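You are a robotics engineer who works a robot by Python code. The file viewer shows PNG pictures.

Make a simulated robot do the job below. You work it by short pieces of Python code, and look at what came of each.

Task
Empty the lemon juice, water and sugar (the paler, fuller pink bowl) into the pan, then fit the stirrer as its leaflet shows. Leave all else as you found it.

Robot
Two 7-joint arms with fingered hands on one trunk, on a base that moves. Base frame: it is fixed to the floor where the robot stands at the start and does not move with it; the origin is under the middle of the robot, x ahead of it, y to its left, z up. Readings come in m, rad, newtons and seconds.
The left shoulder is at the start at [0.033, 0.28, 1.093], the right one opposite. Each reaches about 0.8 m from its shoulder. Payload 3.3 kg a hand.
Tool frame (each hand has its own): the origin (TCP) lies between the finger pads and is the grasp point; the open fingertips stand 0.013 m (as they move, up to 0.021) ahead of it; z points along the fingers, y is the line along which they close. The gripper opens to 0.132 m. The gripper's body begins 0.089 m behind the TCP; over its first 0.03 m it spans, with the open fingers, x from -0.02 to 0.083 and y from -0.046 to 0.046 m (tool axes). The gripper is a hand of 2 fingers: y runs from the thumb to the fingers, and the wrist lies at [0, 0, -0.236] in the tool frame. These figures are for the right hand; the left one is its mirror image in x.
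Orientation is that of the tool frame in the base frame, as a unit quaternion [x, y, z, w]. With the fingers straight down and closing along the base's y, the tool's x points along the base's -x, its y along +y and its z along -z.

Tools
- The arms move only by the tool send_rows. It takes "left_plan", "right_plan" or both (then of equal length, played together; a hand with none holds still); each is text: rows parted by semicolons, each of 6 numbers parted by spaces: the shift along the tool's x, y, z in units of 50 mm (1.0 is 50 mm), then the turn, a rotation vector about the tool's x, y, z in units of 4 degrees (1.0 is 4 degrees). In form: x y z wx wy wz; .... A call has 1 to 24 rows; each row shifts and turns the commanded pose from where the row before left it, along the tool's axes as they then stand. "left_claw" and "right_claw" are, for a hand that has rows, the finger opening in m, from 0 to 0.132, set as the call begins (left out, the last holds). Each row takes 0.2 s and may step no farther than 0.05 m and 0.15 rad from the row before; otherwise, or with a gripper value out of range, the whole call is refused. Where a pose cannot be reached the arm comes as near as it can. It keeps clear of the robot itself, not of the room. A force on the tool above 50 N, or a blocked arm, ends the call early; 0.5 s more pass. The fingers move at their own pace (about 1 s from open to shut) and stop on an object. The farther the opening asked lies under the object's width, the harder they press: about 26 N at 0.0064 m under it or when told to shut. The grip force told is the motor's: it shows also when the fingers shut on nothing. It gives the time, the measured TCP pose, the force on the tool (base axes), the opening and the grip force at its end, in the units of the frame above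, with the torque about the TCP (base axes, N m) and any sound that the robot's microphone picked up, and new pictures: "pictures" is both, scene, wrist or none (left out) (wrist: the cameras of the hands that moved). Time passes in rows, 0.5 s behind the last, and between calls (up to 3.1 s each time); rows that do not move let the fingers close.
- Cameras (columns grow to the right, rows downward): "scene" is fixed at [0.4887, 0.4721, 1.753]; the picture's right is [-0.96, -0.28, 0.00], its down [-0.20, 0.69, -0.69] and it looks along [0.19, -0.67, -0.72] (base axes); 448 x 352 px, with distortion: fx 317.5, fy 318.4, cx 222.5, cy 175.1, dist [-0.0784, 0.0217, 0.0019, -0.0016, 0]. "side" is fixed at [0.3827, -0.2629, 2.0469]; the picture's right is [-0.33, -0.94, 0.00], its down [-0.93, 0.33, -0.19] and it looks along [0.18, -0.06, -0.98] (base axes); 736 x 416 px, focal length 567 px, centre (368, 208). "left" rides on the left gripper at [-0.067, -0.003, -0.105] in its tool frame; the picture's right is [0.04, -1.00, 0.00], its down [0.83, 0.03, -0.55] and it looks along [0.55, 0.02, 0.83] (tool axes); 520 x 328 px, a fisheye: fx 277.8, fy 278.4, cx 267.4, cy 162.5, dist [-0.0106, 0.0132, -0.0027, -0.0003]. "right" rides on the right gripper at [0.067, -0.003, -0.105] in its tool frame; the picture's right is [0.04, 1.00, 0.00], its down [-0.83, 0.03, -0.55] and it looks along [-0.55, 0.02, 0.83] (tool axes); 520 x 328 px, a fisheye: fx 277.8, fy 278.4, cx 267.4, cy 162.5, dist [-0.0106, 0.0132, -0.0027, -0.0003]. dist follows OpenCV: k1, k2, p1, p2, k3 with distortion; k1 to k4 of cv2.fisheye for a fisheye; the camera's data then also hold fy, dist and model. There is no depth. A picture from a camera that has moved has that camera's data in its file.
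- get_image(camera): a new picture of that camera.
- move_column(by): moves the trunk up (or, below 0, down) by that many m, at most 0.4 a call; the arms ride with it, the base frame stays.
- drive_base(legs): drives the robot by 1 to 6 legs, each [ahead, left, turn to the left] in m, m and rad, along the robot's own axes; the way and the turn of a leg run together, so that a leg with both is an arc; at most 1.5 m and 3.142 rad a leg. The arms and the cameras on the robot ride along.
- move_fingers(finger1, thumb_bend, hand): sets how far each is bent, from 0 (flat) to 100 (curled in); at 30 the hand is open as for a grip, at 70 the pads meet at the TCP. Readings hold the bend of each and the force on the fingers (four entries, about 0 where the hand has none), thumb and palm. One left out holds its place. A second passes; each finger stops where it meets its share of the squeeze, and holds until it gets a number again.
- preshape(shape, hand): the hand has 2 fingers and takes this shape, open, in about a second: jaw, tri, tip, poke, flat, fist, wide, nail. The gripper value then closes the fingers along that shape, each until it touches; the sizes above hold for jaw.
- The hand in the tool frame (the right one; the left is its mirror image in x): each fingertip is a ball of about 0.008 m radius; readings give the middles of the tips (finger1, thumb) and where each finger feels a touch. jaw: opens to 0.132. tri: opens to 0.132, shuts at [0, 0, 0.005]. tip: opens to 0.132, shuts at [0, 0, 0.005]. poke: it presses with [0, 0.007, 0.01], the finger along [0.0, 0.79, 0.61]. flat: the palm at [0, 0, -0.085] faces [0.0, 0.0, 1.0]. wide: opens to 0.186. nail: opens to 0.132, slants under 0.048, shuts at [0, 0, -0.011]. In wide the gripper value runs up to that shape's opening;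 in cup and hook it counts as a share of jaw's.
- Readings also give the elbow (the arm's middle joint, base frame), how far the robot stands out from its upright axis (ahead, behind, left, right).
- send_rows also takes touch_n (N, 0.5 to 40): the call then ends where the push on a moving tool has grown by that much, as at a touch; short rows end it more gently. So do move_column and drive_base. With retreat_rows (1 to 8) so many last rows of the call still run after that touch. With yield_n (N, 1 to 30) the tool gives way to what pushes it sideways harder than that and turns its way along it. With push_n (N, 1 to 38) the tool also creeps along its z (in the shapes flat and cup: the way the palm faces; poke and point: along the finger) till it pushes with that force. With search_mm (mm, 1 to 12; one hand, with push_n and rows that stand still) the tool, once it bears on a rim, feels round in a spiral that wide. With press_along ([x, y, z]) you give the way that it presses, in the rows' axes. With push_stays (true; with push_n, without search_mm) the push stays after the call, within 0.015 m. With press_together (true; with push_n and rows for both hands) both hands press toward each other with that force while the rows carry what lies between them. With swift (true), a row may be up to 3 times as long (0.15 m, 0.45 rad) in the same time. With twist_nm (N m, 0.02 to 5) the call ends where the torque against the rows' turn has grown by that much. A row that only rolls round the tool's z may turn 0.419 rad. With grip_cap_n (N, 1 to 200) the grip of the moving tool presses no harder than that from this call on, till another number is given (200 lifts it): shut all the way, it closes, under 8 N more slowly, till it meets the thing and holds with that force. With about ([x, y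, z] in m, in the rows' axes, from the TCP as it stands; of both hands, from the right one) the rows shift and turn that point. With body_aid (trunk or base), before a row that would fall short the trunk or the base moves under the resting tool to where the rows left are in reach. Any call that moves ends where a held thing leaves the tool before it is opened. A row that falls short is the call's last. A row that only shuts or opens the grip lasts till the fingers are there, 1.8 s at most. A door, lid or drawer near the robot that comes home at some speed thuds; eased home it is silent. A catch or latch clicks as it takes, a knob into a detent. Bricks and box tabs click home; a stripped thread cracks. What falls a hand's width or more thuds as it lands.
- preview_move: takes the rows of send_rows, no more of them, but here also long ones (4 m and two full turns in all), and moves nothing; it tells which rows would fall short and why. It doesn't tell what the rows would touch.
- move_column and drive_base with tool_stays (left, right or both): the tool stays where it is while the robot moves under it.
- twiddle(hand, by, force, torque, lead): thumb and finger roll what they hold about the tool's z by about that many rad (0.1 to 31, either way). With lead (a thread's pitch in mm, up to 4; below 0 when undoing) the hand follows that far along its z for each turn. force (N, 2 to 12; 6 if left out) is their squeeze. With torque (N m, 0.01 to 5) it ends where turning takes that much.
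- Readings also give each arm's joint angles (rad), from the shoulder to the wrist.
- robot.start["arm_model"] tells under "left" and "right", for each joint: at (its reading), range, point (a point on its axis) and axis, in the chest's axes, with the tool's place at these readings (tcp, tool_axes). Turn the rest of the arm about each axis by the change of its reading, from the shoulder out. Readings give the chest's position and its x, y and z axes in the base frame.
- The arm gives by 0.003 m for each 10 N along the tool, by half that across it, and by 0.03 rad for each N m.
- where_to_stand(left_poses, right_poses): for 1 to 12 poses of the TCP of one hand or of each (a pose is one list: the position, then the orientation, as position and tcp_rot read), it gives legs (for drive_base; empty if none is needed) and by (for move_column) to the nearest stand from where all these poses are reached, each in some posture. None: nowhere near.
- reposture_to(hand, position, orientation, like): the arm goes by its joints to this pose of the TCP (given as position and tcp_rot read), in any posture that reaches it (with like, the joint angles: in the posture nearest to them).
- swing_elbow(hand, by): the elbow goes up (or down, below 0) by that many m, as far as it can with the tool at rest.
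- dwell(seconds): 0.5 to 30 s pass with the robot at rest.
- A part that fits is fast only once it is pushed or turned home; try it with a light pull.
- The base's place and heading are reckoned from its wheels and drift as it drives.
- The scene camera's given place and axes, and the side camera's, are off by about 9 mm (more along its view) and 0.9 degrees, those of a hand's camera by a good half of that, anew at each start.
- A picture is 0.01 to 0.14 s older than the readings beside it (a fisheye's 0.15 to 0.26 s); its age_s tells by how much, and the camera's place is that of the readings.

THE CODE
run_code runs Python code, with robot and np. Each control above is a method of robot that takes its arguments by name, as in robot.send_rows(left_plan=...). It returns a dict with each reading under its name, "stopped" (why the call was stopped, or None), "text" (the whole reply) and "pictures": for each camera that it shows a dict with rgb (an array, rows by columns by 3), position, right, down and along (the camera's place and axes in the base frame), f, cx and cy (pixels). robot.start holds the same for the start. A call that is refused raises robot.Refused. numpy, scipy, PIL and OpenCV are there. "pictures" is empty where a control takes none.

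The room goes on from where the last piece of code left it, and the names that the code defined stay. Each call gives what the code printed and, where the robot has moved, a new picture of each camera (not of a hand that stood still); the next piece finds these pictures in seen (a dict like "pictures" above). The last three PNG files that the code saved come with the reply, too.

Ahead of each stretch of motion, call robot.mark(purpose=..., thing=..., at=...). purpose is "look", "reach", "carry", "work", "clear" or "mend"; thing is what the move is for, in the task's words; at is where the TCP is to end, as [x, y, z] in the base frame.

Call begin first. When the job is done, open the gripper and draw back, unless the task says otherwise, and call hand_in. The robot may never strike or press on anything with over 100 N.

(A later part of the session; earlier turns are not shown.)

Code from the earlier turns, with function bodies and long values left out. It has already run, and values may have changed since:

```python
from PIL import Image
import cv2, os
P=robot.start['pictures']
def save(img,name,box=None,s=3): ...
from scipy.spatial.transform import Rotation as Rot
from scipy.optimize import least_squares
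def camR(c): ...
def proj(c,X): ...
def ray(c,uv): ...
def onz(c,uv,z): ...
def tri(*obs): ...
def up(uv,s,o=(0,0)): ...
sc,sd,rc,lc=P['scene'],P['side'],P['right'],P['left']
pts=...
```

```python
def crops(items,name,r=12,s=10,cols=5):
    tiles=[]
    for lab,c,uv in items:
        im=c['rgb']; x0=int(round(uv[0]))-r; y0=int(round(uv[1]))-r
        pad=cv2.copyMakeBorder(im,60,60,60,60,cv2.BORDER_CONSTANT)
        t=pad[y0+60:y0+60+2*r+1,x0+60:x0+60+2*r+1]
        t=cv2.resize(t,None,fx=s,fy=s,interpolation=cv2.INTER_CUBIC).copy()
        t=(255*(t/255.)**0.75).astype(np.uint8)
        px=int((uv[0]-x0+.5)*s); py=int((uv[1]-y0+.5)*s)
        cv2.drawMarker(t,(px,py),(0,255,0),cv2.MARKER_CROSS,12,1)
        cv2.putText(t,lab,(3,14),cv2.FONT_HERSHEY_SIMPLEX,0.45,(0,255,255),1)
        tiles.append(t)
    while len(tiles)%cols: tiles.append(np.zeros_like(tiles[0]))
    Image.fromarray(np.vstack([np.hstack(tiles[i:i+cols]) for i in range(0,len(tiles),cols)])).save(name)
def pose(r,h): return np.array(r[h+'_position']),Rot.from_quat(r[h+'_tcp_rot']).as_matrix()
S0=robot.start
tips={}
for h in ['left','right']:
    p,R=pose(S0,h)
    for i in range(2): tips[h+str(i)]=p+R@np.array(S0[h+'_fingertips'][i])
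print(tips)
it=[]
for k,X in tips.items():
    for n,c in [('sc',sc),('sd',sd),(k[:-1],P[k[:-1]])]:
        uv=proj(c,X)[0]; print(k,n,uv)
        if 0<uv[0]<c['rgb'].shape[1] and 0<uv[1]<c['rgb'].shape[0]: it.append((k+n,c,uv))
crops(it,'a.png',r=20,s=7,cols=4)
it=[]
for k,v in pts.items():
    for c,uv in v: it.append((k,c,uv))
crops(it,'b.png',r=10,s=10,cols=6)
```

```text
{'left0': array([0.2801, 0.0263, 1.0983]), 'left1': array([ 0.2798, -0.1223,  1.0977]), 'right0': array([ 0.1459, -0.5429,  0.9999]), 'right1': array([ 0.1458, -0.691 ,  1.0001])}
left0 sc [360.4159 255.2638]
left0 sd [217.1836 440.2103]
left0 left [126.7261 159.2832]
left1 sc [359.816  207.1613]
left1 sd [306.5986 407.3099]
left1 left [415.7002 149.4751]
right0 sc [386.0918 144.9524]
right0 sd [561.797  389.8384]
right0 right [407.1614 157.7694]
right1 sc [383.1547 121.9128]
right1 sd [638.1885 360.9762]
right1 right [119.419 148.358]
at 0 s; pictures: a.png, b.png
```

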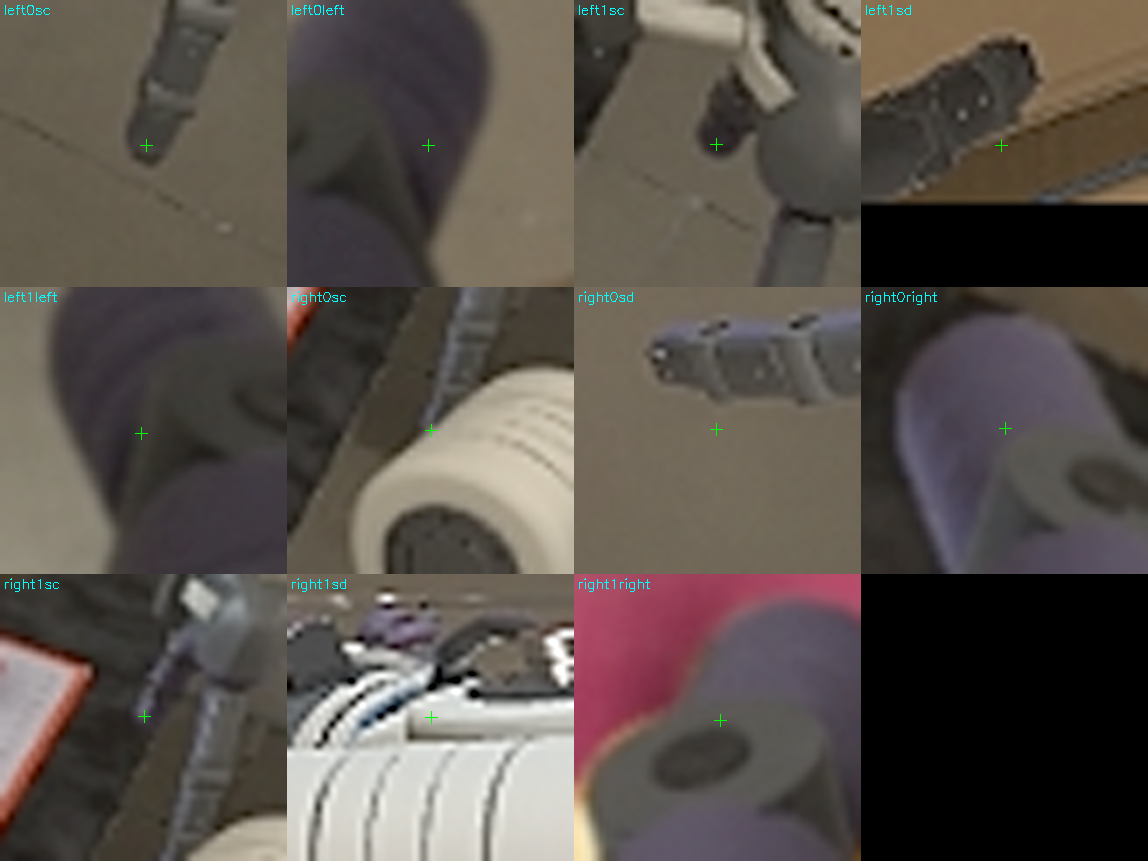

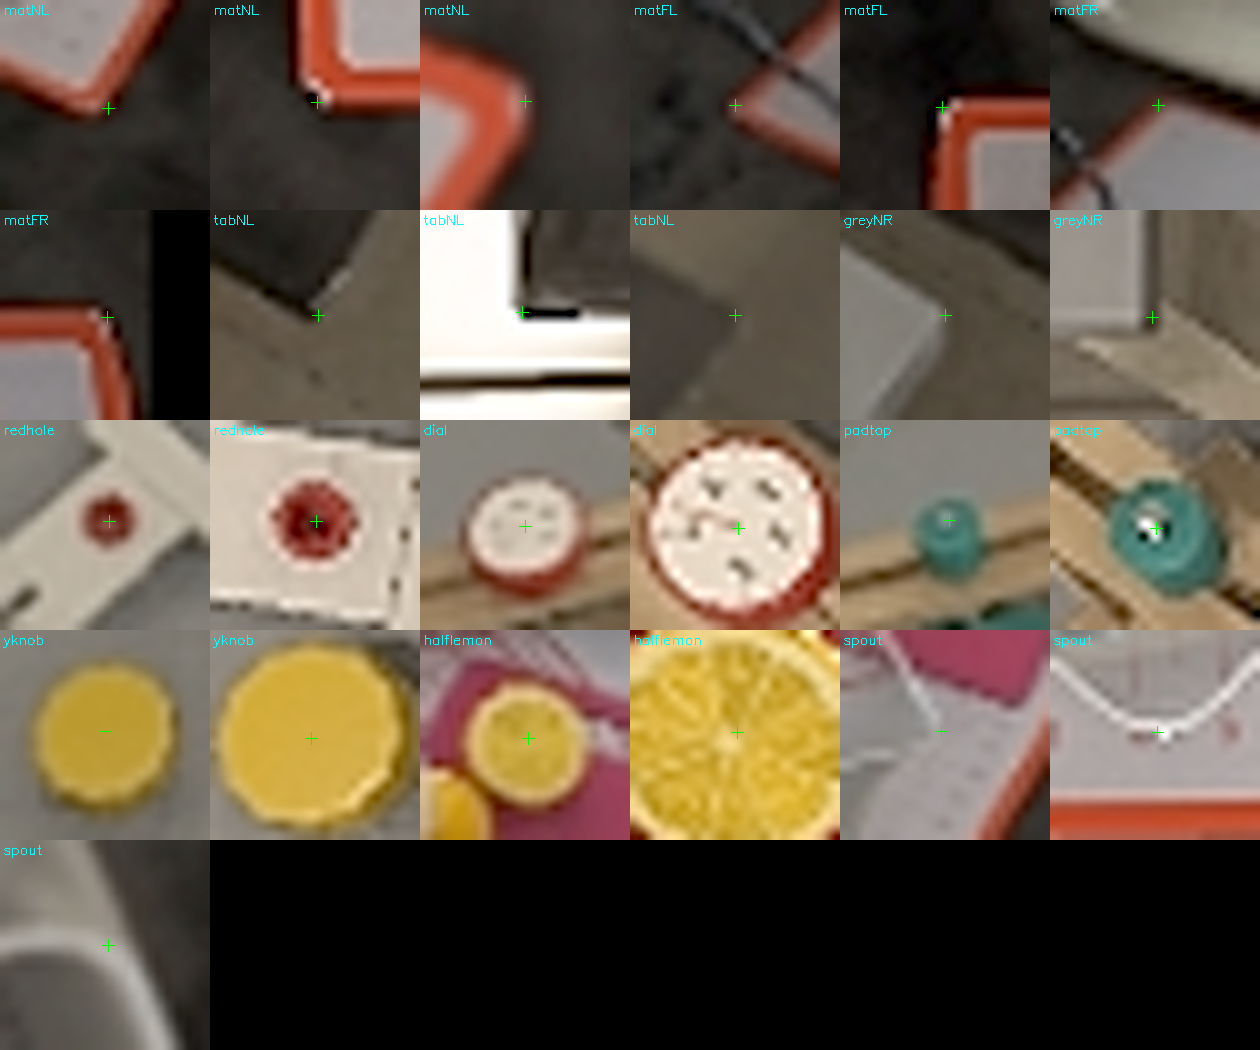

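```python
for n in P: P[n]['name']=n
def corr(c,d):
    # d: 3 shift in camera axes, 3 rot in camera axes
    R=camR(c); c2=dict(c); c2['position']=c['position']+d[:3]@R
    R2=Rot.from_rotvec(d[3:]).as_matrix().T@R
    c2['right'],c2['down'],c2['along']=R2; return c2
names=['scene','side','left','right']
CAL={n:np.zeros(6) for n in names}
def C(c): return corr(c,CAL[c['name']])
pts['matNL'][0]=(sc,pts['matNL'][0][1]+np.array([-1.5,0.8]))
pts['matFL'][1]=(sd,pts['matFL'][1][1]+np.array([0.3,-0.5]))
pts['greyNR'][1]=(sd,pts['greyNR'][1][1]+np.array([-0.7,0.7]))
pts['greyNR'][0]=(sc,pts['greyNR'][0][1]+np.array([-0.5,-0.2]))
pts['tabNL'][0]=(sc,pts['tabNL'][0][1]+np.array([-0.3,-0.4]))
pts['redhole'].append((rc,up((516,541),9,(400,220))))
pts['brA']=[(sc,up((1071,569),5,(0,130))),(sd,up((1015,823),4)),(rc,up((380,577),9,(400,220)))]
pts['brB']=[(sc,up((1143,631),5,(0,130))),(sd,up((992,945),4)),(rc,up((556,443),9,(400,220)))]
pts['brC']=[(sc,up((912,843),5,(0,130))),(sd,up((628,890),4)),(rc,up((763,543),9,(400,220)))]
pts['brD']=[(sc,up((839,768),5,(0,130))),(sd,up((654,770),4)),(rc,up((617,660),9,(400,220)))]
pts['matNR']=[(sc,up((1128,347),3))]
del pts['matNR']
pts['boardNR']=[(sc,up((1071,391),3)),(sd,up((1343,578),2)),(rc,up((211,283),3))]
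pts['whiskEnd']=[(sc,up((1087,344),3)),(rc,up((33,258),3))]
pts['ferrule']=[(sc,up((1015,224),9,(230,90))),(sd,up((1225,515),3,(290,70))),(rc,up((116,430),3))]
known=[(tips['left0'],sc,(360.4,255.1),.7),(tips['left1'],sc,(360.1,206.2),.7),(tips['right1'],sc,(383.4,120.9),.7),
(tips['left1'],sd,(307.6,396.3),1.2),(tips['right0'],sd,(556.4,379.7),1.2),
(tips['right0'],rc,(404.3,153.8),3),(tips['right1'],rc,(129,144.3),3),(tips['left0'],lc,(122.7,150.3),3),(tips['left1'],lc,(415.7,138.5),3)]
plane={'matNL':0.002,'matFL':0.002,'matFR':0.002,'tabNL':0}
def bundle(verbose=True):
    keys=list(pts); X0=[tri(*[(C(c),uv) for c,uv in pts[k]])[0] for k in keys]
    def f(x):
        cal={n:x[6*i:6*i+6] for i,n in enumerate(names)}; h=x[24]; X=x[25:].reshape(-1,3); r=[]
        cache={}
        def cc(c):
            if id(c) not in cache: cache[id(c)]=corr(c,cal[c['name']])
            return cache[id(c)]
        for n in names:
            s=1 if n in('scene','side') else .6
            r+=list(cal[n]/(s*np.array([.006,.006,.012,.01,.01,.01])))
        for k,Xi in zip(keys,X):
            for c,uv in pts[k]: r+=list((proj(cc(c),Xi)[0]-uv)/0.7)
            if k in plane: r.append((Xi[2]-h-plane[k])/.001)
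        for Xk,c,uv,s in known: r+=list((proj(cc(c),Xk)[0]-uv)/s)
        return np.array(r)
    x0=np.concatenate([CAL[n] for n in names]+[[0.76]]+X0)
    s=least_squares(f,x0,loss='soft_l1',x_scale=0.01)
    for i,n in enumerate(names): CAL[n]=s.x[6*i:6*i+6]
    if verbose:
        print(CAL,'h',s.x[24],s.cost)
        for k in keys: print(k,*tri(*[(C(c),uv) for c,uv in pts[k]]))
        for Xk,c,uv,sg in known: print(c['name'],proj(C(c),Xk)[0]-uv)
    return s.x[24]
H=bundle()
```

```text
{'scene': array([ 0.0044, -0.0001, -0.0033, -0.0006, -0.0066,  0.0029]), 'side': array([ 0.0015,  0.003 , -0.0122, -0.0096,  0.0022,  0.0061]), 'left': array([ 0.001 ,  0.0046,  0.0022, -0.001 ,  0.0004,  0.0008]), 'right': array([-0.0021,  0.0028, -0.0082,  0.006 ,  0.0028, -0.0026])} h 0.7619194714162466 13.0991461535462
matNL [ 0.3105 -0.4451  0.764 ] [array([-0. , -0.3]), array([-0.3, -0.7]), array([ 0.7, -1.2])]
matFL [ 0.7883 -0.6095  0.7705] [array([-0.3, -0.2]), array([0.2, 0.7])]
matFR [ 0.5676 -1.271   0.7534] [array([0., 0.]), array([-0. , -0.1])]
tabNL [ 0.3683 -0.0642  0.7609] [array([0. , 0.2]), array([ 0.3, -0.2]), array([0.2, 0.1])]
greyNR [ 0.5815 -0.0988  0.7608] [array([0.3, 0.1]), array([-0.1, -0.5])]
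redhole [ 0.6762 -0.0436  0.7838] [array([-0.1, -0.1]), array([0., 0.]), array([ 0.1, -0.1])]
dial [ 0.8179 -0.061   0.8891] [array([-0., -0.]), array([0., 0.])]
padtop [ 0.8743 -0.0221  0.8901] [array([-0., -0.]), array([0., 0.])]
yknob [0.7356 0.1776 0.7979] [array([0.1, 0. ]), array([-0.1, -0.2])]
halflemon [ 0.3    -0.8455  0.8027] [array([-0.2, -0. ]), array([0.1, 0.3])]
spout [ 0.3077 -0.5098  0.9026] [array([-0.2,  0.2]), array([0.5, 0.5]), array([-0.1,  0.8])]
brA [ 0.6871 -0.0964  0.7813] [array([ 0.1, -0.1]), array([-0.4,  0.2]), array([-0.2,  0. ])]
brB [ 0.6242 -0.0622  0.7818] [array([0.2, 0.1]), array([-0.5,  0.4]), array([-0.6,  0.4])]
brC [0.7251 0.1209 0.7811] [array([-0.2, -0. ]), array([0.3, 0.1]), array([ 0.2, -0.1])]
brD [0.7879 0.0873 0.7825] [array([-0.1, -0.3]), array([ 0.1, -0.4]), array([ 0.3, -0.4])]
boardNR [ 0.1884 -0.9191  0.774 ] [array([-0.1,  0. ]), array([-0. ,  0.1]), array([-0.2,  0.1])]
whiskEnd [ 0.1595 -1.0588  0.7793] [array([0. , 0.2]), array([-0.5,  0.4])]
ferrule [ 0.2659 -1.0124  0.7905] [array([-0.1, -0.2]), array([-0. ,  0.3]), array([ 0.1, -0.3])]
scene [ 0.2068 -0.5189]
scene [0.0657 0.3734]
scene [0.6666 0.3473]
side [-0.9793  0.8181]
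side [ 1.3732 -1.0032]
right [-1.5782  1.0697]
right [0.4978 0.7214]
left [ 0.3083 -0.1753]
left [0.0805 1.2653]
at 0 s; pictures: none, as the robot has not moved
```

```python
def fitcirc(obs,x0,fixz=None,fixr=None):
    def f(x):
        r=[]
        z=x[2] if fixz is None else fixz; rad=x[3] if fixr is None else fixr
        th=np.linspace(0,2*np.pi,721); Q=np.stack([x[0]+rad*np.cos(th),x[1]+rad*np.sin(th),z+0*th],1)
        for c,uvs in obs:
            q=proj(C(c),Q)
            for uv in uvs:
                i=np.argmin(np.linalg.norm(q[:-1]-uv,axis=1)); t=q[i+1]-q[i-1 if i else -2]; t/=np.linalg.norm(t)
                d=uv-q[i]; r.append(d[0]*t[1]-d[1]*t[0])
        return np.array(r)
    s=least_squares(f,x0,diff_step=1e-3,x_scale=0.01); x=s.x.copy()
    if fixz is not None: x[2]=fixz
    if fixr is not None: x[3]=fixr
    return x,np.sqrt(np.mean(s.fun**2))
def U(l,s,o=(0,0)): return [up(p,s,o) for p in l]
o6=(430,100);o9=(230,90)
CI={}
CI['sugar']=fitcirc([(sd,U([(522,300),(730,104),(944,300),(590,160),(880,165),(575,430),(900,425)],6,o6)),(sc,U([(302,325),(440,240),(590,315),(350,265),(540,270),(350,395),(450,428)],9,o9)),(rc,U([(658,860),(590,910)],3))],[.58,-.77,.83,.075])
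CI['dark']=fitcirc([(sd,U([(82,410),(300,205),(510,415),(300,622),(145,265),(450,560)],6,o6)),(sc,U([(198,530),(350,420),(520,540),(360,640),(250,450),(470,455)],9,o9)),(rc,U([(678,875),(790,935),(910,880)],3))],[.6,-.6,.83,.075])
CI['juice']=fitcirc([(sd,U([(557,680),(780,460),(1012,690),(790,908),(625,520),(945,845),(950,530)],6,o6)),(sc,U([(545,400),(700,303),(872,420),(720,512),(600,330),(820,340),(600,475),(820,490)],9,o9)),(rc,U([(722,765),(560,638),(650,665),(460,665),(650,838)],3))],[.44,-.72,.86,.08])
CI['jug']=fitcirc([(sd,U([(212,990),(375,820),(546,985),(260,870),(500,870)],6,o6)),(sc,U([(677,570),(800,505),(830,675),(720,640),(900,545)],9,o9)),(rc,U([(838,800),(950,858),(1092,760),(900,725),(1040,830)],3))],[.37,-.53,.9,.056])
CI['pan']=fitcirc([(sd,U([(103,572),(243,432),(383,572),(243,712)],3,(290,70))),(sc,U([(260,980),(500,810),(750,1025),(540,1190),(350,840),(680,890),(350,1120),(690,1140)],9,o9))],[.48,-.3,.84,.1])
CI['juicesurf']=fitcirc([(sd,U([(608,690),(725,576),(862,710),(740,840),(650,600),(820,815)],6,o6)),(sc,U([(680,432),(780,485),(620,445)],9,o9)),(rc,U([(677,675),(610,724),(517,640),(590,603)],3))],[.44,-.72,.78,.045])
CI['sugsurf']=fitcirc([(sd,U([(563,310),(700,192),(856,340),(620,220),(810,240),(820,440)],6,o6)),(sc,U([(345,355),(440,315),(545,380),(510,335)],9,o9))],[.58,-.77,.80,.055])
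CI['water']=fitcirc([(sd,U([(310,875),(458,1020),(340,1140),(420,925)],6,o6)),(sc,U([(790,660),(870,715),(770,780),(690,720)],9,o9)),(rc,U([(950,575),(1037,635),(860,650)],3))],[.37,-.53,.81,.048])
CI['jugbase']=fitcirc([(sd,U([(175,1010),(215,1100),(290,1142)],6,o6)),(sc,U([(760,865),(655,790),(840,830),(690,845)],9,o9)),(rc,U([(930,532),(860,575),(1010,565)],3))],[.37,-.53,.77,.048],fixz=.768)
for k,v in CI.items(): print(k,v)
def circ(x,n=90):
    th=np.linspace(0,2*np.pi,n); return np.stack([x[0]+x[3]*np.cos(th),x[1]+x[3]*np.sin(th),x[2]+0*th],1)
def overlay(c,curves,name,box=None,s=3,gam=1):
    im=c['rgb']; box=box or (0,0,im.shape[1],im.shape[0])
    im=cv2.resize(im[box[1]:box[3],box[0]:box[2]],None,fx=s,fy=s,interpolation=cv2.INTER_CUBIC).copy()
    im=(255*(im/255.)**gam).astype(np.uint8)
    for Q in curves:
        q=(proj(C(c),Q)-np.array(box[:2])+.5)*s-.5
        if len(q)==1: cv2.drawMarker(im,tuple(int(round(a)) for a in q[0]),(0,255,0),cv2.MARKER_CROSS,12,1)
        else: cv2.polylines(im,[np.round(q*8).astype(np.int32)],False,(0,255,0),1,cv2.LINE_AA,3)
    Image.fromarray(im).save(name)
cv=[circ(v[0]) for v in CI.values()]
overlay(sc,cv,'a.png',(230,90,350,230),8)
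overlay(sd,cv,'b.png',(310,100,640,340),4)
overlay(rc,cv,'c.png',(120,160,480,328),4)
```

```text
sugar (array([ 0.5682, -0.7722,  0.8268,  0.078 ]), np.float64(0.6869192129587071))
dark (array([ 0.5853, -0.6031,  0.8268,  0.0795]), np.float64(0.505745652630607))
juice (array([ 0.4292, -0.7271,  0.8427,  0.0823]), np.float64(0.988528692403557))
jug (array([ 0.3763, -0.5341,  0.8993,  0.0575]), np.float64(0.4231630567813325))
pan (array([ 0.4732, -0.3048,  0.8521,  0.0992]), np.float64(0.2698729578543076))
juicesurf (array([ 0.4284, -0.7281,  0.78  ,  0.05  ]), np.float64(0.5636286083020243))
sugsurf (array([ 0.565 , -0.774 ,  0.7893,  0.0568]), np.float64(0.21822958458579622))
water (array([ 0.3734, -0.5325,  0.8119,  0.0476]), np.float64(1.2488519312802335))
jugbase (array([ 0.3763, -0.5328,  0.768 ,  0.047 ]), np.float64(0.39814013616788946))
at 0 s; pictures: a.png, b.png, c.png
```

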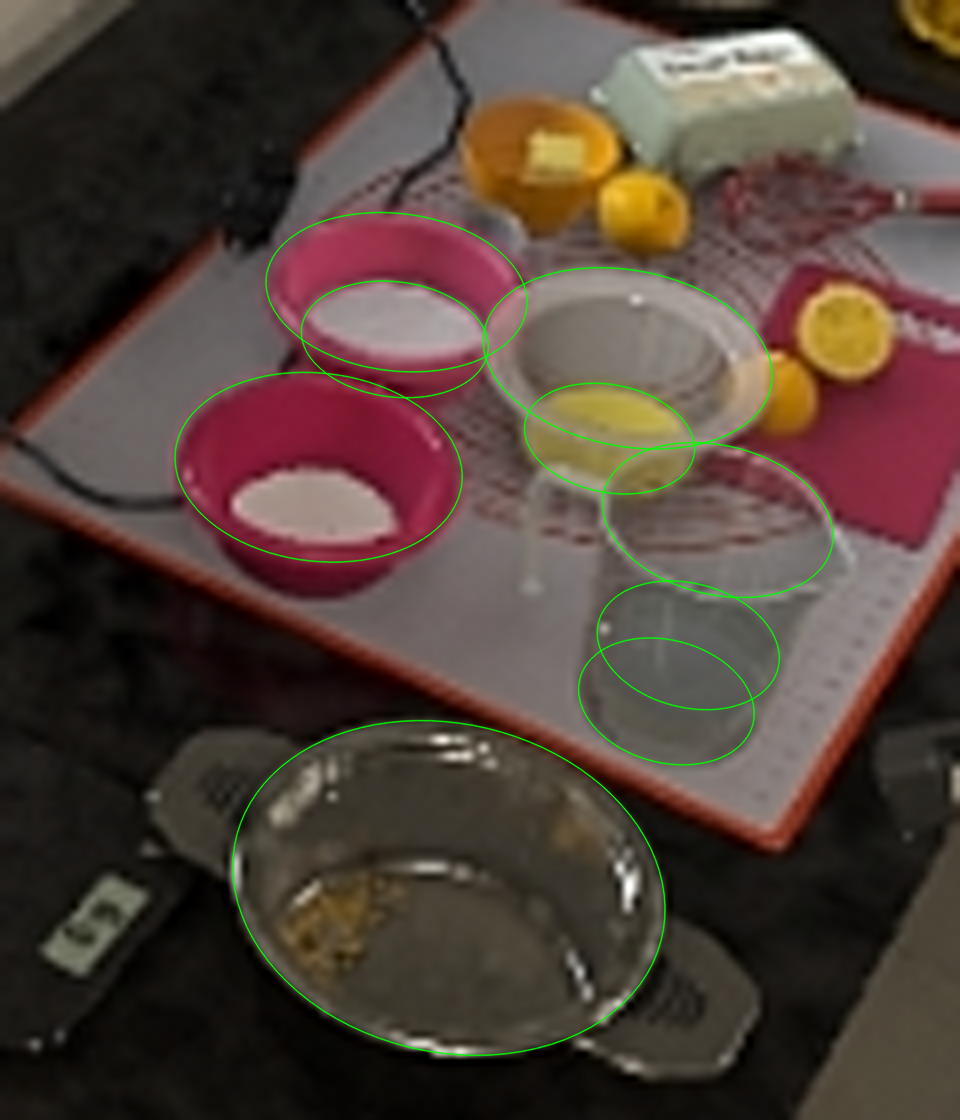

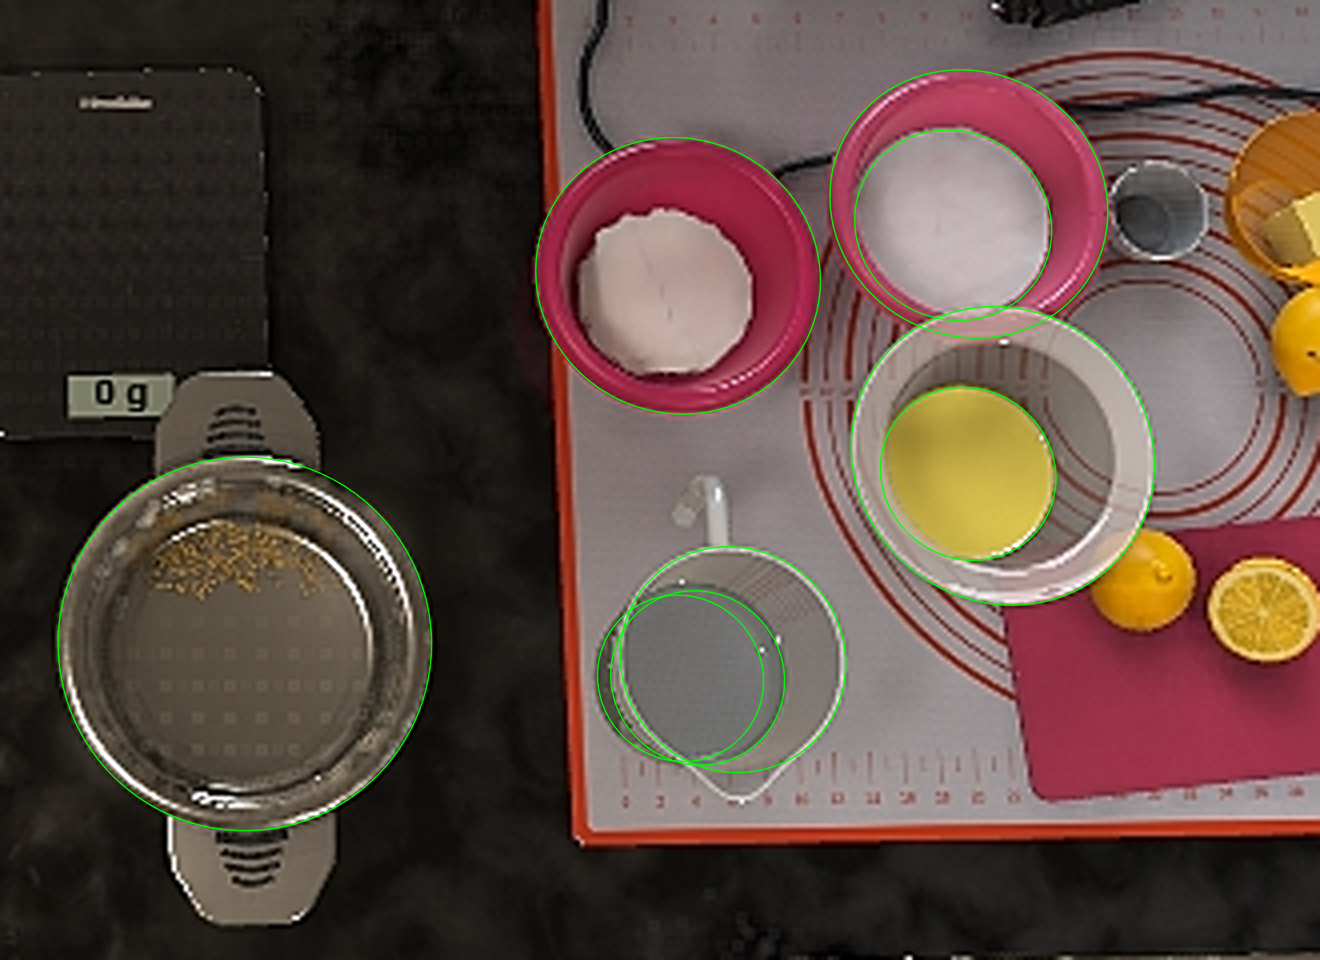

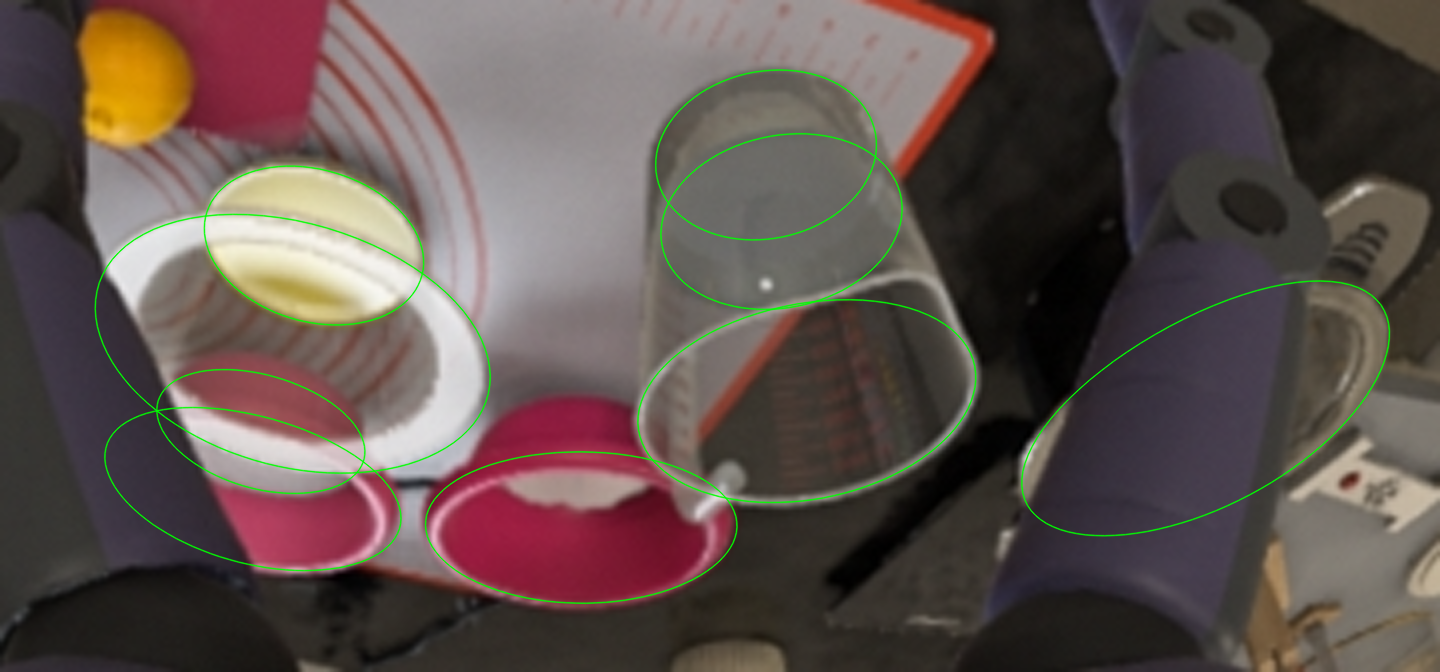

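```python
def intool(c,r,h,uv,x=0.011):
    p,R=pose(r,h); cc=C(c); o=(cc['position']-p)@R; d=ray(cc,uv)@R
    return o+d*(x-o[0])/d[0]
for uv in [(1268,497),(1300,635),(350,460),(335,597),(1200,930),(450,910)]:
    print(uv,intool(rc,S0,'right',up(uv,3)))
print('board',[onz(C(sd),up(q,6,o6),.77) for q in [(785,905),(835,1200),(1260,775)]])
print('lemon',tri((C(sd),up((995,870),6,o6)),(C(sc),up((872,440),9,o9)),(C(rc),up((455,538),3))))
print('cup',tri((C(sd),up((1018,315),6,o6)),(C(sc),up((548,258),9,o9))))
print('handle',tri((C(sd),up((345,720),6,o6)),(C(sc),up((615,535),9,o9))),tri((C(sd),up((308,770),6,o6)),(C(sc),up((597,660),9,o9))))
print('panh',tri((C(sd),up((243,783),3,(290,70))),(C(sc),up((838,1160),9,o9))),tri((C(sd),up((237,369),3,(290,70))),(C(sc),up((187,865),9,o9))))
print('motor',onz(C(rc),up((815,830),9,(400,220)),.762),onz(C(rc),up((815,830),9,(400,220)),.78))
save(lc,'a.png',None,3)
overlay(sc,[],'b.png',(320,40,448,352),4,.7)
overlay(sd,[],'c.png',(520,330,736,416),6,.7)
```

```text
(1268, 497) [ 0.011   0.0687 -0.0228]
(1300, 635) [ 0.011   0.0583 -0.0526]
(350, 460) [ 0.011  -0.0662 -0.0214]
(335, 597) [ 0.011  -0.054  -0.0507]
(1200, 930) [ 0.011   0.0316 -0.0876]
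(450, 910) [ 0.011  -0.028  -0.0863]
board [array([ 0.3527, -0.7211,  0.77  ]), array([ 0.2446, -0.6947,  0.77  ]), array([ 0.3366, -0.9116,  0.77  ])]
lemon (array([ 0.3364, -0.7963,  0.7817]), [array([0.2, 0.7]), array([-0.3,  0.1]), array([-0.4,  0.4])])
cup (array([ 0.5272, -0.8817,  0.8037]), [array([0.4, 1.4]), array([-0.6, -0.2])])
handle (array([ 0.4647, -0.5617,  0.8829]), [array([0.3, 1. ]), array([-0.5, -0.2])]) (array([ 0.4594, -0.5621,  0.8034]), [array([0.1, 0.4]), array([-0.2, -0.1])])
panh (array([ 0.3343, -0.2543,  0.8514]), [array([0. , 0.3]), array([-0.2, -0. ])]) (array([ 0.6155, -0.3517,  0.8337]), [array([-0. , -0.1]), array([0.1, 0. ])])
motor [1.1285 0.5101 0.762 ] [1.0755 0.4531 0.78  ]
at 0 s; pictures: a.png, b.png, c.png
```

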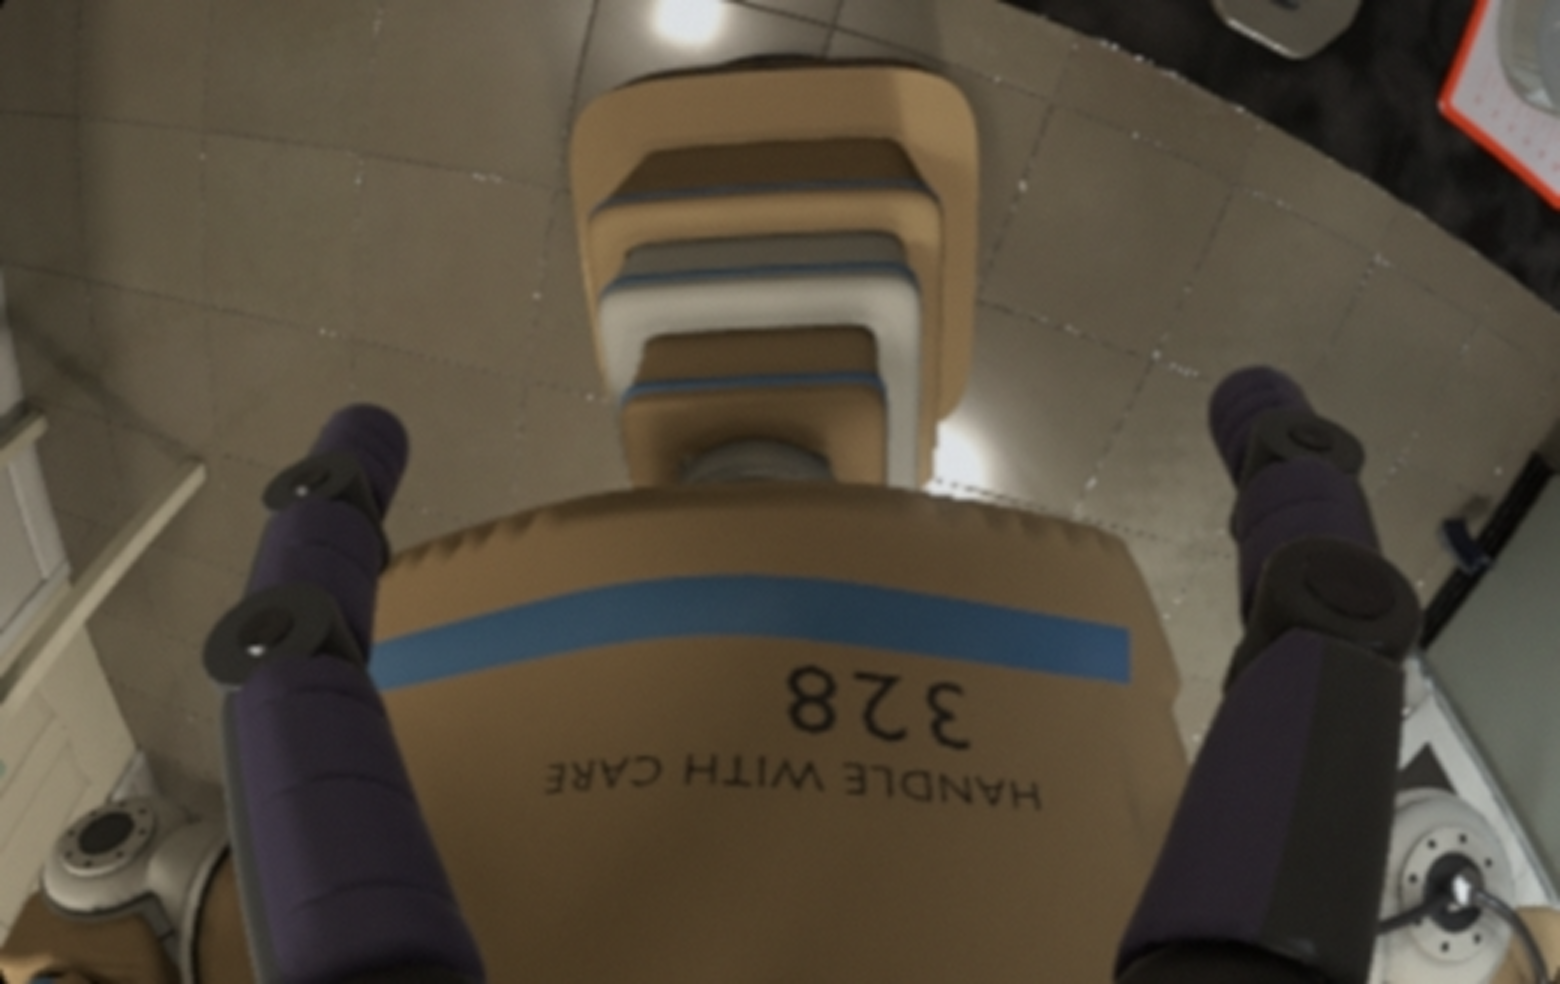

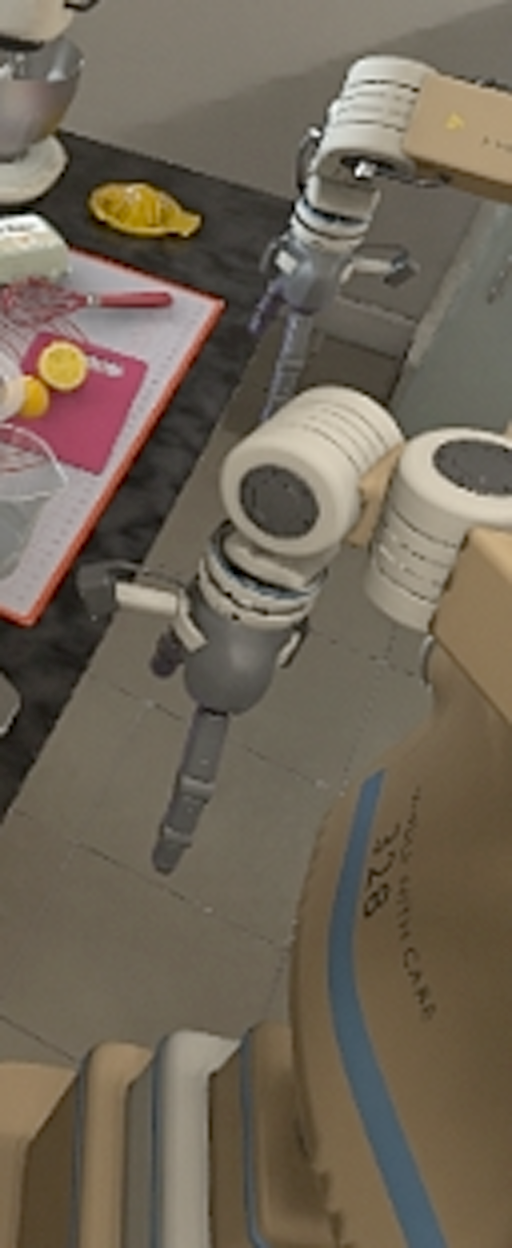

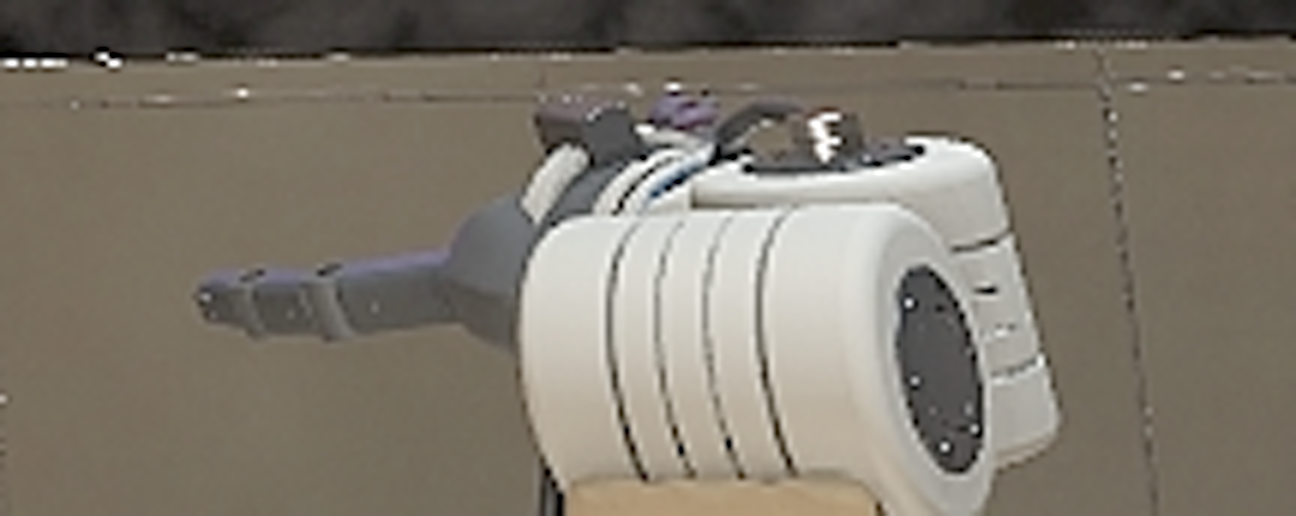

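```python
AM=S0['arm_model']
def rot(a,t):
    a=np.asarray(a,float); a=a/np.linalg.norm(a); K=np.array([[0,-a[2],a[1]],[a[2],0,-a[0]],[-a[1],a[0],0]])
    return np.eye(3)+np.sin(t)*K+(1-np.cos(t))*K@K
def fk(h,q):
    m=AM[h]; R=np.eye(3); t=np.zeros(3); ps=[];ax=[]
    for i in range(7):
        p0=np.array(m['point'][i]); a0=np.array(m['axis'][i])
        ps.append(R@p0+t); ax.append(R@a0)
        Ri=rot(a0,q[i]-m['at'][i]); t=R@(p0-Ri@p0)+t; R=R@Ri
    return R@np.array(m['tcp'])+t,R@np.array(m['tool_axes']).T,np.array(ps),np.array(ax)
def chest(r): return np.array(r['chest position']),np.array(r['chest axes']).T
cp,cR=chest(S0)
for h in ['left','right']:
    p,R,ps,ax=fk(h,S0[h+'_joint angles']); print(cp+cR@p,cR@R,cp+cR@ps[3]); print(pose(S0,h))
    p,R,ps,ax=fk(h,np.zeros(7)); print(p,ps,ax)
print(tri((C(sd),up((750,722),2)),(C(rc),up((1150,195),3))))
print([onz(C(lc),up(q,3),0.25) for q in [(590,100),(965,85)]])
```

```text
[ 0.2776 -0.0444  1.1049] [[-1.      0.0005  0.0006]
 [ 0.0006  1.     -0.0024]
 [-0.0006 -0.0025 -1.0001]] [0.1181 0.1675 1.3494]
(array([ 0.2804, -0.0476,  1.1029]), array([[-1.   ,  0.   ,  0.   ],
       [ 0.   ,  1.   ,  0.002],
       [ 0.   ,  0.002, -1.   ]]))
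[ 0.0193  0.2812 -0.7963] [[ 0.018   0.2172  0.0002]
 [ 0.018   0.2832 -0.0001]
 [ 0.0182  0.2829 -0.0874]
 [ 0.0469  0.2823 -0.2912]
 [ 0.0189  0.2819 -0.4892]
 [ 0.019   0.2817 -0.56  ]
 [ 0.019   0.2816 -0.615 ]] [[-0.0002 -1.      0.0027]
 [ 1.     -0.0002  0.0018]
 [-0.0018  0.0026  1.0001]
 [-0.0003 -1.      0.0026]
 [ 1.     -0.0003  0.0018]
 [-0.0003 -1.      0.0024]
 [-0.0017  0.0024  1.    ]]
[ 0.1432 -0.6146  1.0082] [[-1.      0.0007  0.0008]
 [ 0.0007  1.     -0.0028]
 [-0.0008 -0.0028 -1.    ]] [-0.0227 -0.4678  1.3111]
(array([ 0.1458, -0.6172,  1.0045]), array([[-1.   , -0.002, -0.002],
       [-0.002,  1.   ,  0.002],
       [ 0.002,  0.002, -1.   ]]))
[ 0.0192 -0.2794 -0.7948] [[ 0.0179 -0.2112  0.0014]
 [ 0.0179 -0.2772  0.0016]
 [ 0.018  -0.2774 -0.0857]
 [ 0.0467 -0.2779 -0.2896]
 [ 0.0187 -0.2785 -0.4877]
 [ 0.0188 -0.2787 -0.5584]
 [ 0.0189 -0.2788 -0.6134]] [[-0.0002 -1.      0.0027]
 [-1.      0.0002 -0.0017]
 [ 0.0016 -0.0026 -1.    ]
 [-0.0003 -1.      0.0027]
 [-1.      0.0003 -0.0017]
 [-0.0003 -1.      0.0028]
 [ 0.0017 -0.0028 -1.    ]]
(array([ 0.2309, -0.2345,  0.2739]), [array([ 0.4, -1.9]), array([ 1.1, -1.2])])
[array([0.2463, 0.1997, 0.25  ]), array([ 0.242 , -0.2259,  0.25  ])]
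at 0 s; pictures: none, as the robot has not moved
```

```python
print('leg',onz(C(sc),up((815,987),3),0),onz(C(rc),up((1110,272),3),0),'greyleg',onz(C(sc),up((676,990),3),0))
a=np.array([.7883,-.6095])-np.array([.3105,-.4451]); b=np.array([.7883,-.6095])-np.array([.5676,-1.271])
print(np.degrees(np.arctan2(a[1],a[0])),np.degrees(np.arctan2(b[1],b[0]))-90)
rad=np.radians; deg=np.degrees
PSI=rad(-19.0); Z=np.array([0,0,1.])
def az(a): return np.array([np.cos(rad(a)+PSI),np.sin(rad(a)+PSI),0])   # table azimuth -> world
Uv,Vv=az(0),az(90)
def T(u,v,z=0): return u*Uv+v*Vv+z*Z
def toT(p): p=np.asarray(p); return np.array([p[:2]@Uv[:2],p[:2]@Vv[:2],p[2] if len(p)>2 else 0])
for k,v in CI.items(): print(k,toT(v[0][:3]))
RNG={h:np.array(AM[h]['range']) for h in AM}
def rv(R): return Rot.from_matrix(R).as_rotvec()
def ik(h,p,R,q0,it=40,null=0.15):
    q=np.array(q0,float); lo,hi=RNG[h].T; mid=(lo+hi)/2; half=(hi-lo)/2
    for i in range(it):
        pc,Rc,ps,ax=fk(h,q); e=np.concatenate([p-pc,0.25*rv(R@Rc.T)])
        J=np.vstack([np.cross(ax,pc-ps).T,0.25*ax.T])
        n=(q-mid)/half; g=-null*n**5*(1 if i<it-4 else 0)
        W=np.ones(7)
        for k in range(2):
            Jw=J*W; Ji=W[:,None]*(Jw.T@np.linalg.inv(Jw@Jw.T+1e-4*np.eye(6)))
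            dq=Ji@e+(np.eye(7)-Ji@J)@(g*W)
            bad=((q>=hi-.021)&(dq>0))|((q<=lo+.021)&(dq<0))
            if not bad.any(): break
            W[bad]=1e-3
        dq*=min(1,0.35/max(1e-9,np.abs(dq).max())); q=np.clip(q+dq,lo+.02,hi-.02)
    pc,Rc,ps,ax=fk(h,q); err=np.linalg.norm(np.concatenate([p-pc,0.25*rv(R@Rc.T)]))
    return q,err
def chestat(base,dz=0):
    Rb=rot(Z,base[2]); return np.array([base[0],base[1],0])+Rb@(cp+dz*Z),Rb@cR
def follow(h,poses,q0,base,dz=0,it=10):
    c,Rc=chestat(base,dz); q=np.array(q0); out=[]
    for p,R in poses:
        q,e=ik(h,(p-c)@Rc,Rc.T@R,q,it); ps=fk(h,q)[2]@Rc.T+c
        out.append((q,e,ps))
    return out
def interp(A,B,dl=0.04,da=0.14):
    (p0,R0),(p1,R1)=A,B; w=rv(R1@R0.T); n=int(max(1,np.ceil(np.linalg.norm(p1-p0)/dl),np.ceil(np.linalg.norm(w)/da)))
    return [(p0+(p1-p0)*t,Rot.from_rotvec(w*t).as_matrix()@R0) for t in np.arange(1,n+1)/n]
def chain(ps,**k):
    o=[]
    for A,B in zip(ps[:-1],ps[1:]): o+=interp(A,B,**k)
    return o
def frame(z,y):
    z=z/np.linalg.norm(z); y=y-z*(y@z); y/=np.linalg.norm(y); return np.stack([np.cross(y,z),y,z],1)
def summ(h,out):
    Q=np.array([o[0] for o in out]); lo,hi=RNG[h].T
    return dict(err=round(max(o[1] for o in out),4),marg=np.round(np.minimum(Q-lo,hi-Q).min(0),2),minz=np.round(np.array([o[2][[3,4,5],2] for o in out]).min(0),2))
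PAN=np.array([.4732,-.3048,.852])
JU=np.array([.429,-.7275,.843]); SU=np.array([.568,-.7722,.828]); JG=np.array([.3763,-.534,.899])
def pinch(Cn,rg,depth,a,alpha,beta,sg):
    r=az(a); z=-Z*np.cos(rad(alpha))-r*np.sin(rad(alpha)); R=frame(z,sg*r)
    R=rot(R[:,1]*sg,rad(beta))@R
    return Cn+rg*r-depth*Z,R
def pourposes(G,Cn,rl,ad,aw,ths,lipz=.89,back=.02):
    # G grip pose at pickup, Cn rim centre, lip at table azimuth ad (pickup), poured toward azimuth aw
    lip=Cn+rl*az(ad); Ry=rot(Z,rad(aw-ad)); o=[]
    for th in ths:
        M=rot(np.cross(Z,az(aw)),rad(th))@Ry
        L=PAN-back*az(aw); L[2]=lipz+0.075*max(0,1-th/70)
        o.append((L+M@(G[0]-lip),M@G[1]))
    return o
import time; t=time.time()
q0=np.array(S0['right_joint angles'])
base=list(T(.10,-.14)[:2])+[PSI]
c,Rc=chestat(base); p,R,_,_=fk('right',q0); H0=(c+Rc@p,Rc@R)
for a in [70,90,120,180,270]:
  for sg in [1,-1]:
    for aw in [-130,-90,-50,0,50]:
        if abs((aw-(a-180)+180)%360-180)>100: continue
        G=pinch(JU,.063,.02,a,25,0,sg); Gu=(G[0]+.12*Z,G[1])
        ps=chain([H0,Gu,G,Gu]+pourposes(G,JU,.082,a-180,aw,range(0,126,25)),dl=.06,da=.2)
        s=summ('right',follow('right',ps,q0,base,it=7))
        if s['err']<.01: print(a,sg,aw,s)
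print(time.time()-t)
```

```text
leg [ 0.4018 -0.1353  0.    ] [ 0.4107 -0.1547  0.    ] greyleg [ 0.6371 -0.0642  0.    ]
-18.98716291957552 -18.45053809684707
sugar [ 0.7886 -0.5451  0.8268]
dark [ 0.7498 -0.3797  0.8268]
juice [ 0.6425 -0.5477  0.8427]
jug [ 0.5297 -0.3825  0.8993]
pan [ 0.5467 -0.1341  0.8521]
juicesurf [ 0.6421 -0.549   0.78  ]
sugsurf [ 0.7862 -0.5479  0.7893]
water [ 0.5264 -0.3819  0.8119]
jugbase [ 0.5293 -0.3813  0.768 ]
16.237205266952515
at 0 s; pictures: none, as the robot has not moved
```

```python
def cross(a,b): return np.stack([a[...,1]*b[...,2]-a[...,2]*b[...,1],a[...,2]*b[...,0]-a[...,0]*b[...,2],a[...,0]*b[...,1]-a[...,1]*b[...,0]],-1)
_M={}
for h in AM:
    A=np.array(AM[h]['axis']); A/=np.linalg.norm(A,axis=1)[:,None]
    K=np.array([[[0,-a[2],a[1]],[a[2],0,-a[0]],[-a[1],a[0],0]] for a in A])
    U_,_,V_=np.linalg.svd(np.array(AM[h]['tool_axes']).T)
    _M[h]=(np.array(AM[h]['point']),A,K,K@K,np.array(AM[h]['at']),np.array(AM[h]['tcp']),U_@V_)
I3=np.eye(3);I6=np.eye(6);I7=np.eye(7)
def fk(h,q):
    P0,A,K,K2,at,tcp,TA=_M[h]; d=np.asarray(q)-at
    Rs=I3+np.sin(d)[:,None,None]*K+(1-np.cos(d))[:,None,None]*K2
    R=I3; t=np.zeros(3); ps=np.empty((7,3)); ax=np.empty((7,3))
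    for i in range(7):
        ps[i]=R@P0[i]+t; ax[i]=R@A[i]; R=R@Rs[i]; t=ps[i]-R@P0[i]
    return R@tcp+t,R@TA,ps,ax
def rv(R):
    w=np.array([R[2,1]-R[1,2],R[0,2]-R[2,0],R[1,0]-R[0,1]])/2; s=np.linalg.norm(w); c=(np.trace(R)-1)/2
    if s<1e-3 and c<0: return Rot.from_matrix(R).as_rotvec()
    return w*(np.arctan2(s,c)/s if s>1e-9 else 1)
def ik(h,p,R,q0,it=40,null=0.15):
    q=np.array(q0,float); lo,hi=RNG[h].T; mid=(lo+hi)/2; half=(hi-lo)/2
    for i in range(it+1):
        pc,Rc,ps,ax=fk(h,q); e=np.concatenate([p-pc,0.25*rv(R@Rc.T)])
        if i==it: break
        J=np.vstack([cross(ax,pc-ps).T,0.25*ax.T])
        n=(q-mid)/half; g=-null*n**5*(1 if i<it-3 else 0)
        W=np.ones(7)
        for k in range(2):
            Jw=J*W; Ji=W[:,None]*(Jw.T@np.linalg.inv(Jw@Jw.T+5e-5*I6))
            dq=Ji@e+(I7-Ji@J)@(g*W)
            bad=((q>=hi-.021)&(dq>0))|((q<=lo+.021)&(dq<0))
            if not bad.any(): break
            W[bad]=1e-3
        dq*=min(1,0.35/max(1e-9,np.abs(dq).max())); q=np.clip(q+dq,lo+.02,hi-.02)
    return q,np.linalg.norm(e)
SEED={'right':[[.6,.6,0,1.2,0,0,0],[.6,1.5,-.8,1.4,-.5,0,0],[.4,2.2,-.7,1.5,-1,.5,0],[1.5,.5,1,1.2,0,0,0],[1.5,.6,-1.5,1.2,0,0,0]]}
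SEED['left']=[[s[0],s[1],-s[2],s[3],-s[4],s[5],-s[6]] for s in SEED['right']]
def sols(h,G,base,dz=0):
    c,Rc=chestat(base,dz); o=[]
    for s in SEED[h]:
        for q7 in (-1.6,1.6):
            q,e=ik(h,(G[0]-c)@Rc,Rc.T@G[1],list(s[:6])+[q7],30)
            if e<.002 and all(np.abs(q-x).max()>.6 for x in o): o.append(q)
    return o
t=time.time()
for dz in [0,.15]:
 for a in [90,130,180,270]:
  for sg in [1,-1]:
    G=pinch(JU,.063,.02,a,25,0,sg); Gu=(G[0]+.12*Z,G[1]); ss=sols('right',G,base,dz)
    print(dz,a,sg,[np.round(q,1) for q in ss])
    for q in ss[:2]:
      for aw in [-130,-90,-50,0,50,90]:
        if abs((aw-(a-180)+180)%360-180)>100: continue
        ps=chain([G,Gu]+pourposes(G,JU,.082,a-180,aw,range(0,126,25)),dl=.06,da=.2)
        s=summ('right',follow('right',ps,q,base,dz,it=7))
        if s['err']<.02: print('    ',aw,s)
print(time.time()-t)
```

```text
0 90 1 [array([ 1.8, -0.3,  2.2,  0.8,  0.9,  0.9,  2.4]), array([ 1.4, -0.2, -0.5,  0.1,  1.3, -1.6, -2.6])]
0 90 -1 [array([ 1.8, -0.3,  2.1,  0.7,  1.1,  0.8, -0.6]), array([ 1.5,  0.1, -0.4,  0.1, -1.3, -1.6,  2.9])]
0 130 1 [array([ 2. ,  0.5, -2.1,  1.6, -1.3, -0.1,  0.3])]
0 130 -1 [array([ 2. ,  0.5, -2.2,  1.6, -1.2, -0.1, -2.8])]
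0 180 1 [array([ 1.6,  1.1, -1.5,  1.8, -1.3, -0.3, -0.9]), array([-0.8,  2.3,  0.5,  1.9, -0.7, -0.1, -0.7]), array([ 2.1, -0.2,  2.2,  1.8,  1. , -0.1, -0. ])]
0 180 -1 [array([ 1.6,  1.1, -1.5,  1.8, -1.3, -0.3,  2.2]), array([-0.8,  2.2,  0.6,  1.9, -0.7, -0.1,  2.4]), array([ 1.7, -0.3,  1.6,  1.8,  1.4, -0.4, -3. ]), array([ 2.3, -0. ,  2.5,  1.9,  0.6, -0. ,  3. ])]
0 270 1 []
0 270 -1 []
0.15 90 1 [array([ 1. ,  0. , -0.5,  0.6,  0.3, -1.5, -1.6]), array([ 1.4, -0.2,  2.4,  0.4,  0.5,  1. ,  2.3]), array([ 1.1,  0.1, -0.5,  0.4, -0.6, -1.4, -0.8])]
0.15 90 -1 [array([ 1.4, -0.1,  2.4,  0.4,  0.6,  1. , -0.8]), array([ 1. ,  0. , -0.5,  0.5,  0.4, -1.5,  1.5]), array([ 1.1,  0.1, -0.5,  0.5, -0.5, -1.5,  2.2])]
0.15 130 1 [array([ 0.6,  0.3, -0.2,  1.4, -0.7, -1.6, -1.5]), array([ 0.8, -0.4,  0.5,  1.2,  1.4, -0.7,  2.3]), array([ 1.3,  0.5, -1.6,  1.2, -1.3, -0.6, -0. ])]
0.15 130 -1 [array([ 0.8, -0.3,  0.3,  1.2,  1.4, -0.8, -0.8]), array([ 0.6,  0.3, -0.2,  1.4, -0.7, -1.6,  1.6]), array([ 1.6,  0.4, -2.2,  1.3, -1.1, -0.3, -2.9]), array([ 1.1,  0.5, -1.1,  1.2, -1.4, -0.9,  2.9])]
0.15 180 1 [array([ 0.7,  0.9, -0.7,  1.5, -1.1, -0.6, -1.4]), array([ 0.5, -0.1,  0.4,  1.6,  1. , -1.5,  1.8]), array([ 0.4, -0.1,  0.5,  1.6,  0.2, -1.5,  2.5]), array([ 1.6, -0.2,  2.2,  1.6,  0.9, -0.5,  0.2]), array([ 1.1, -0.3,  1.4,  1.5,  1.3, -0.8,  0.7]), array([ 1.2,  1. , -1.5,  1.6, -0.8, -0.4, -1.2])]
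0.15 180 -1 [array([ 0.5, -0.1,  0.4,  1.6,  0.9, -1.5, -1.3]), array([ 0.7,  0.9, -0.7,  1.5, -1.1, -0.6,  1.7]), array([ 1. , -0.3,  1. ,  1.5,  1.4, -1. , -2.3]), array([ 1.2,  1. , -1.5,  1.6, -0.8, -0.4,  1.9])]
0.15 270 1 []
0.15 270 -1 []
15.124139547348022
at 0 s; pictures: none, as the robot has not moved
```

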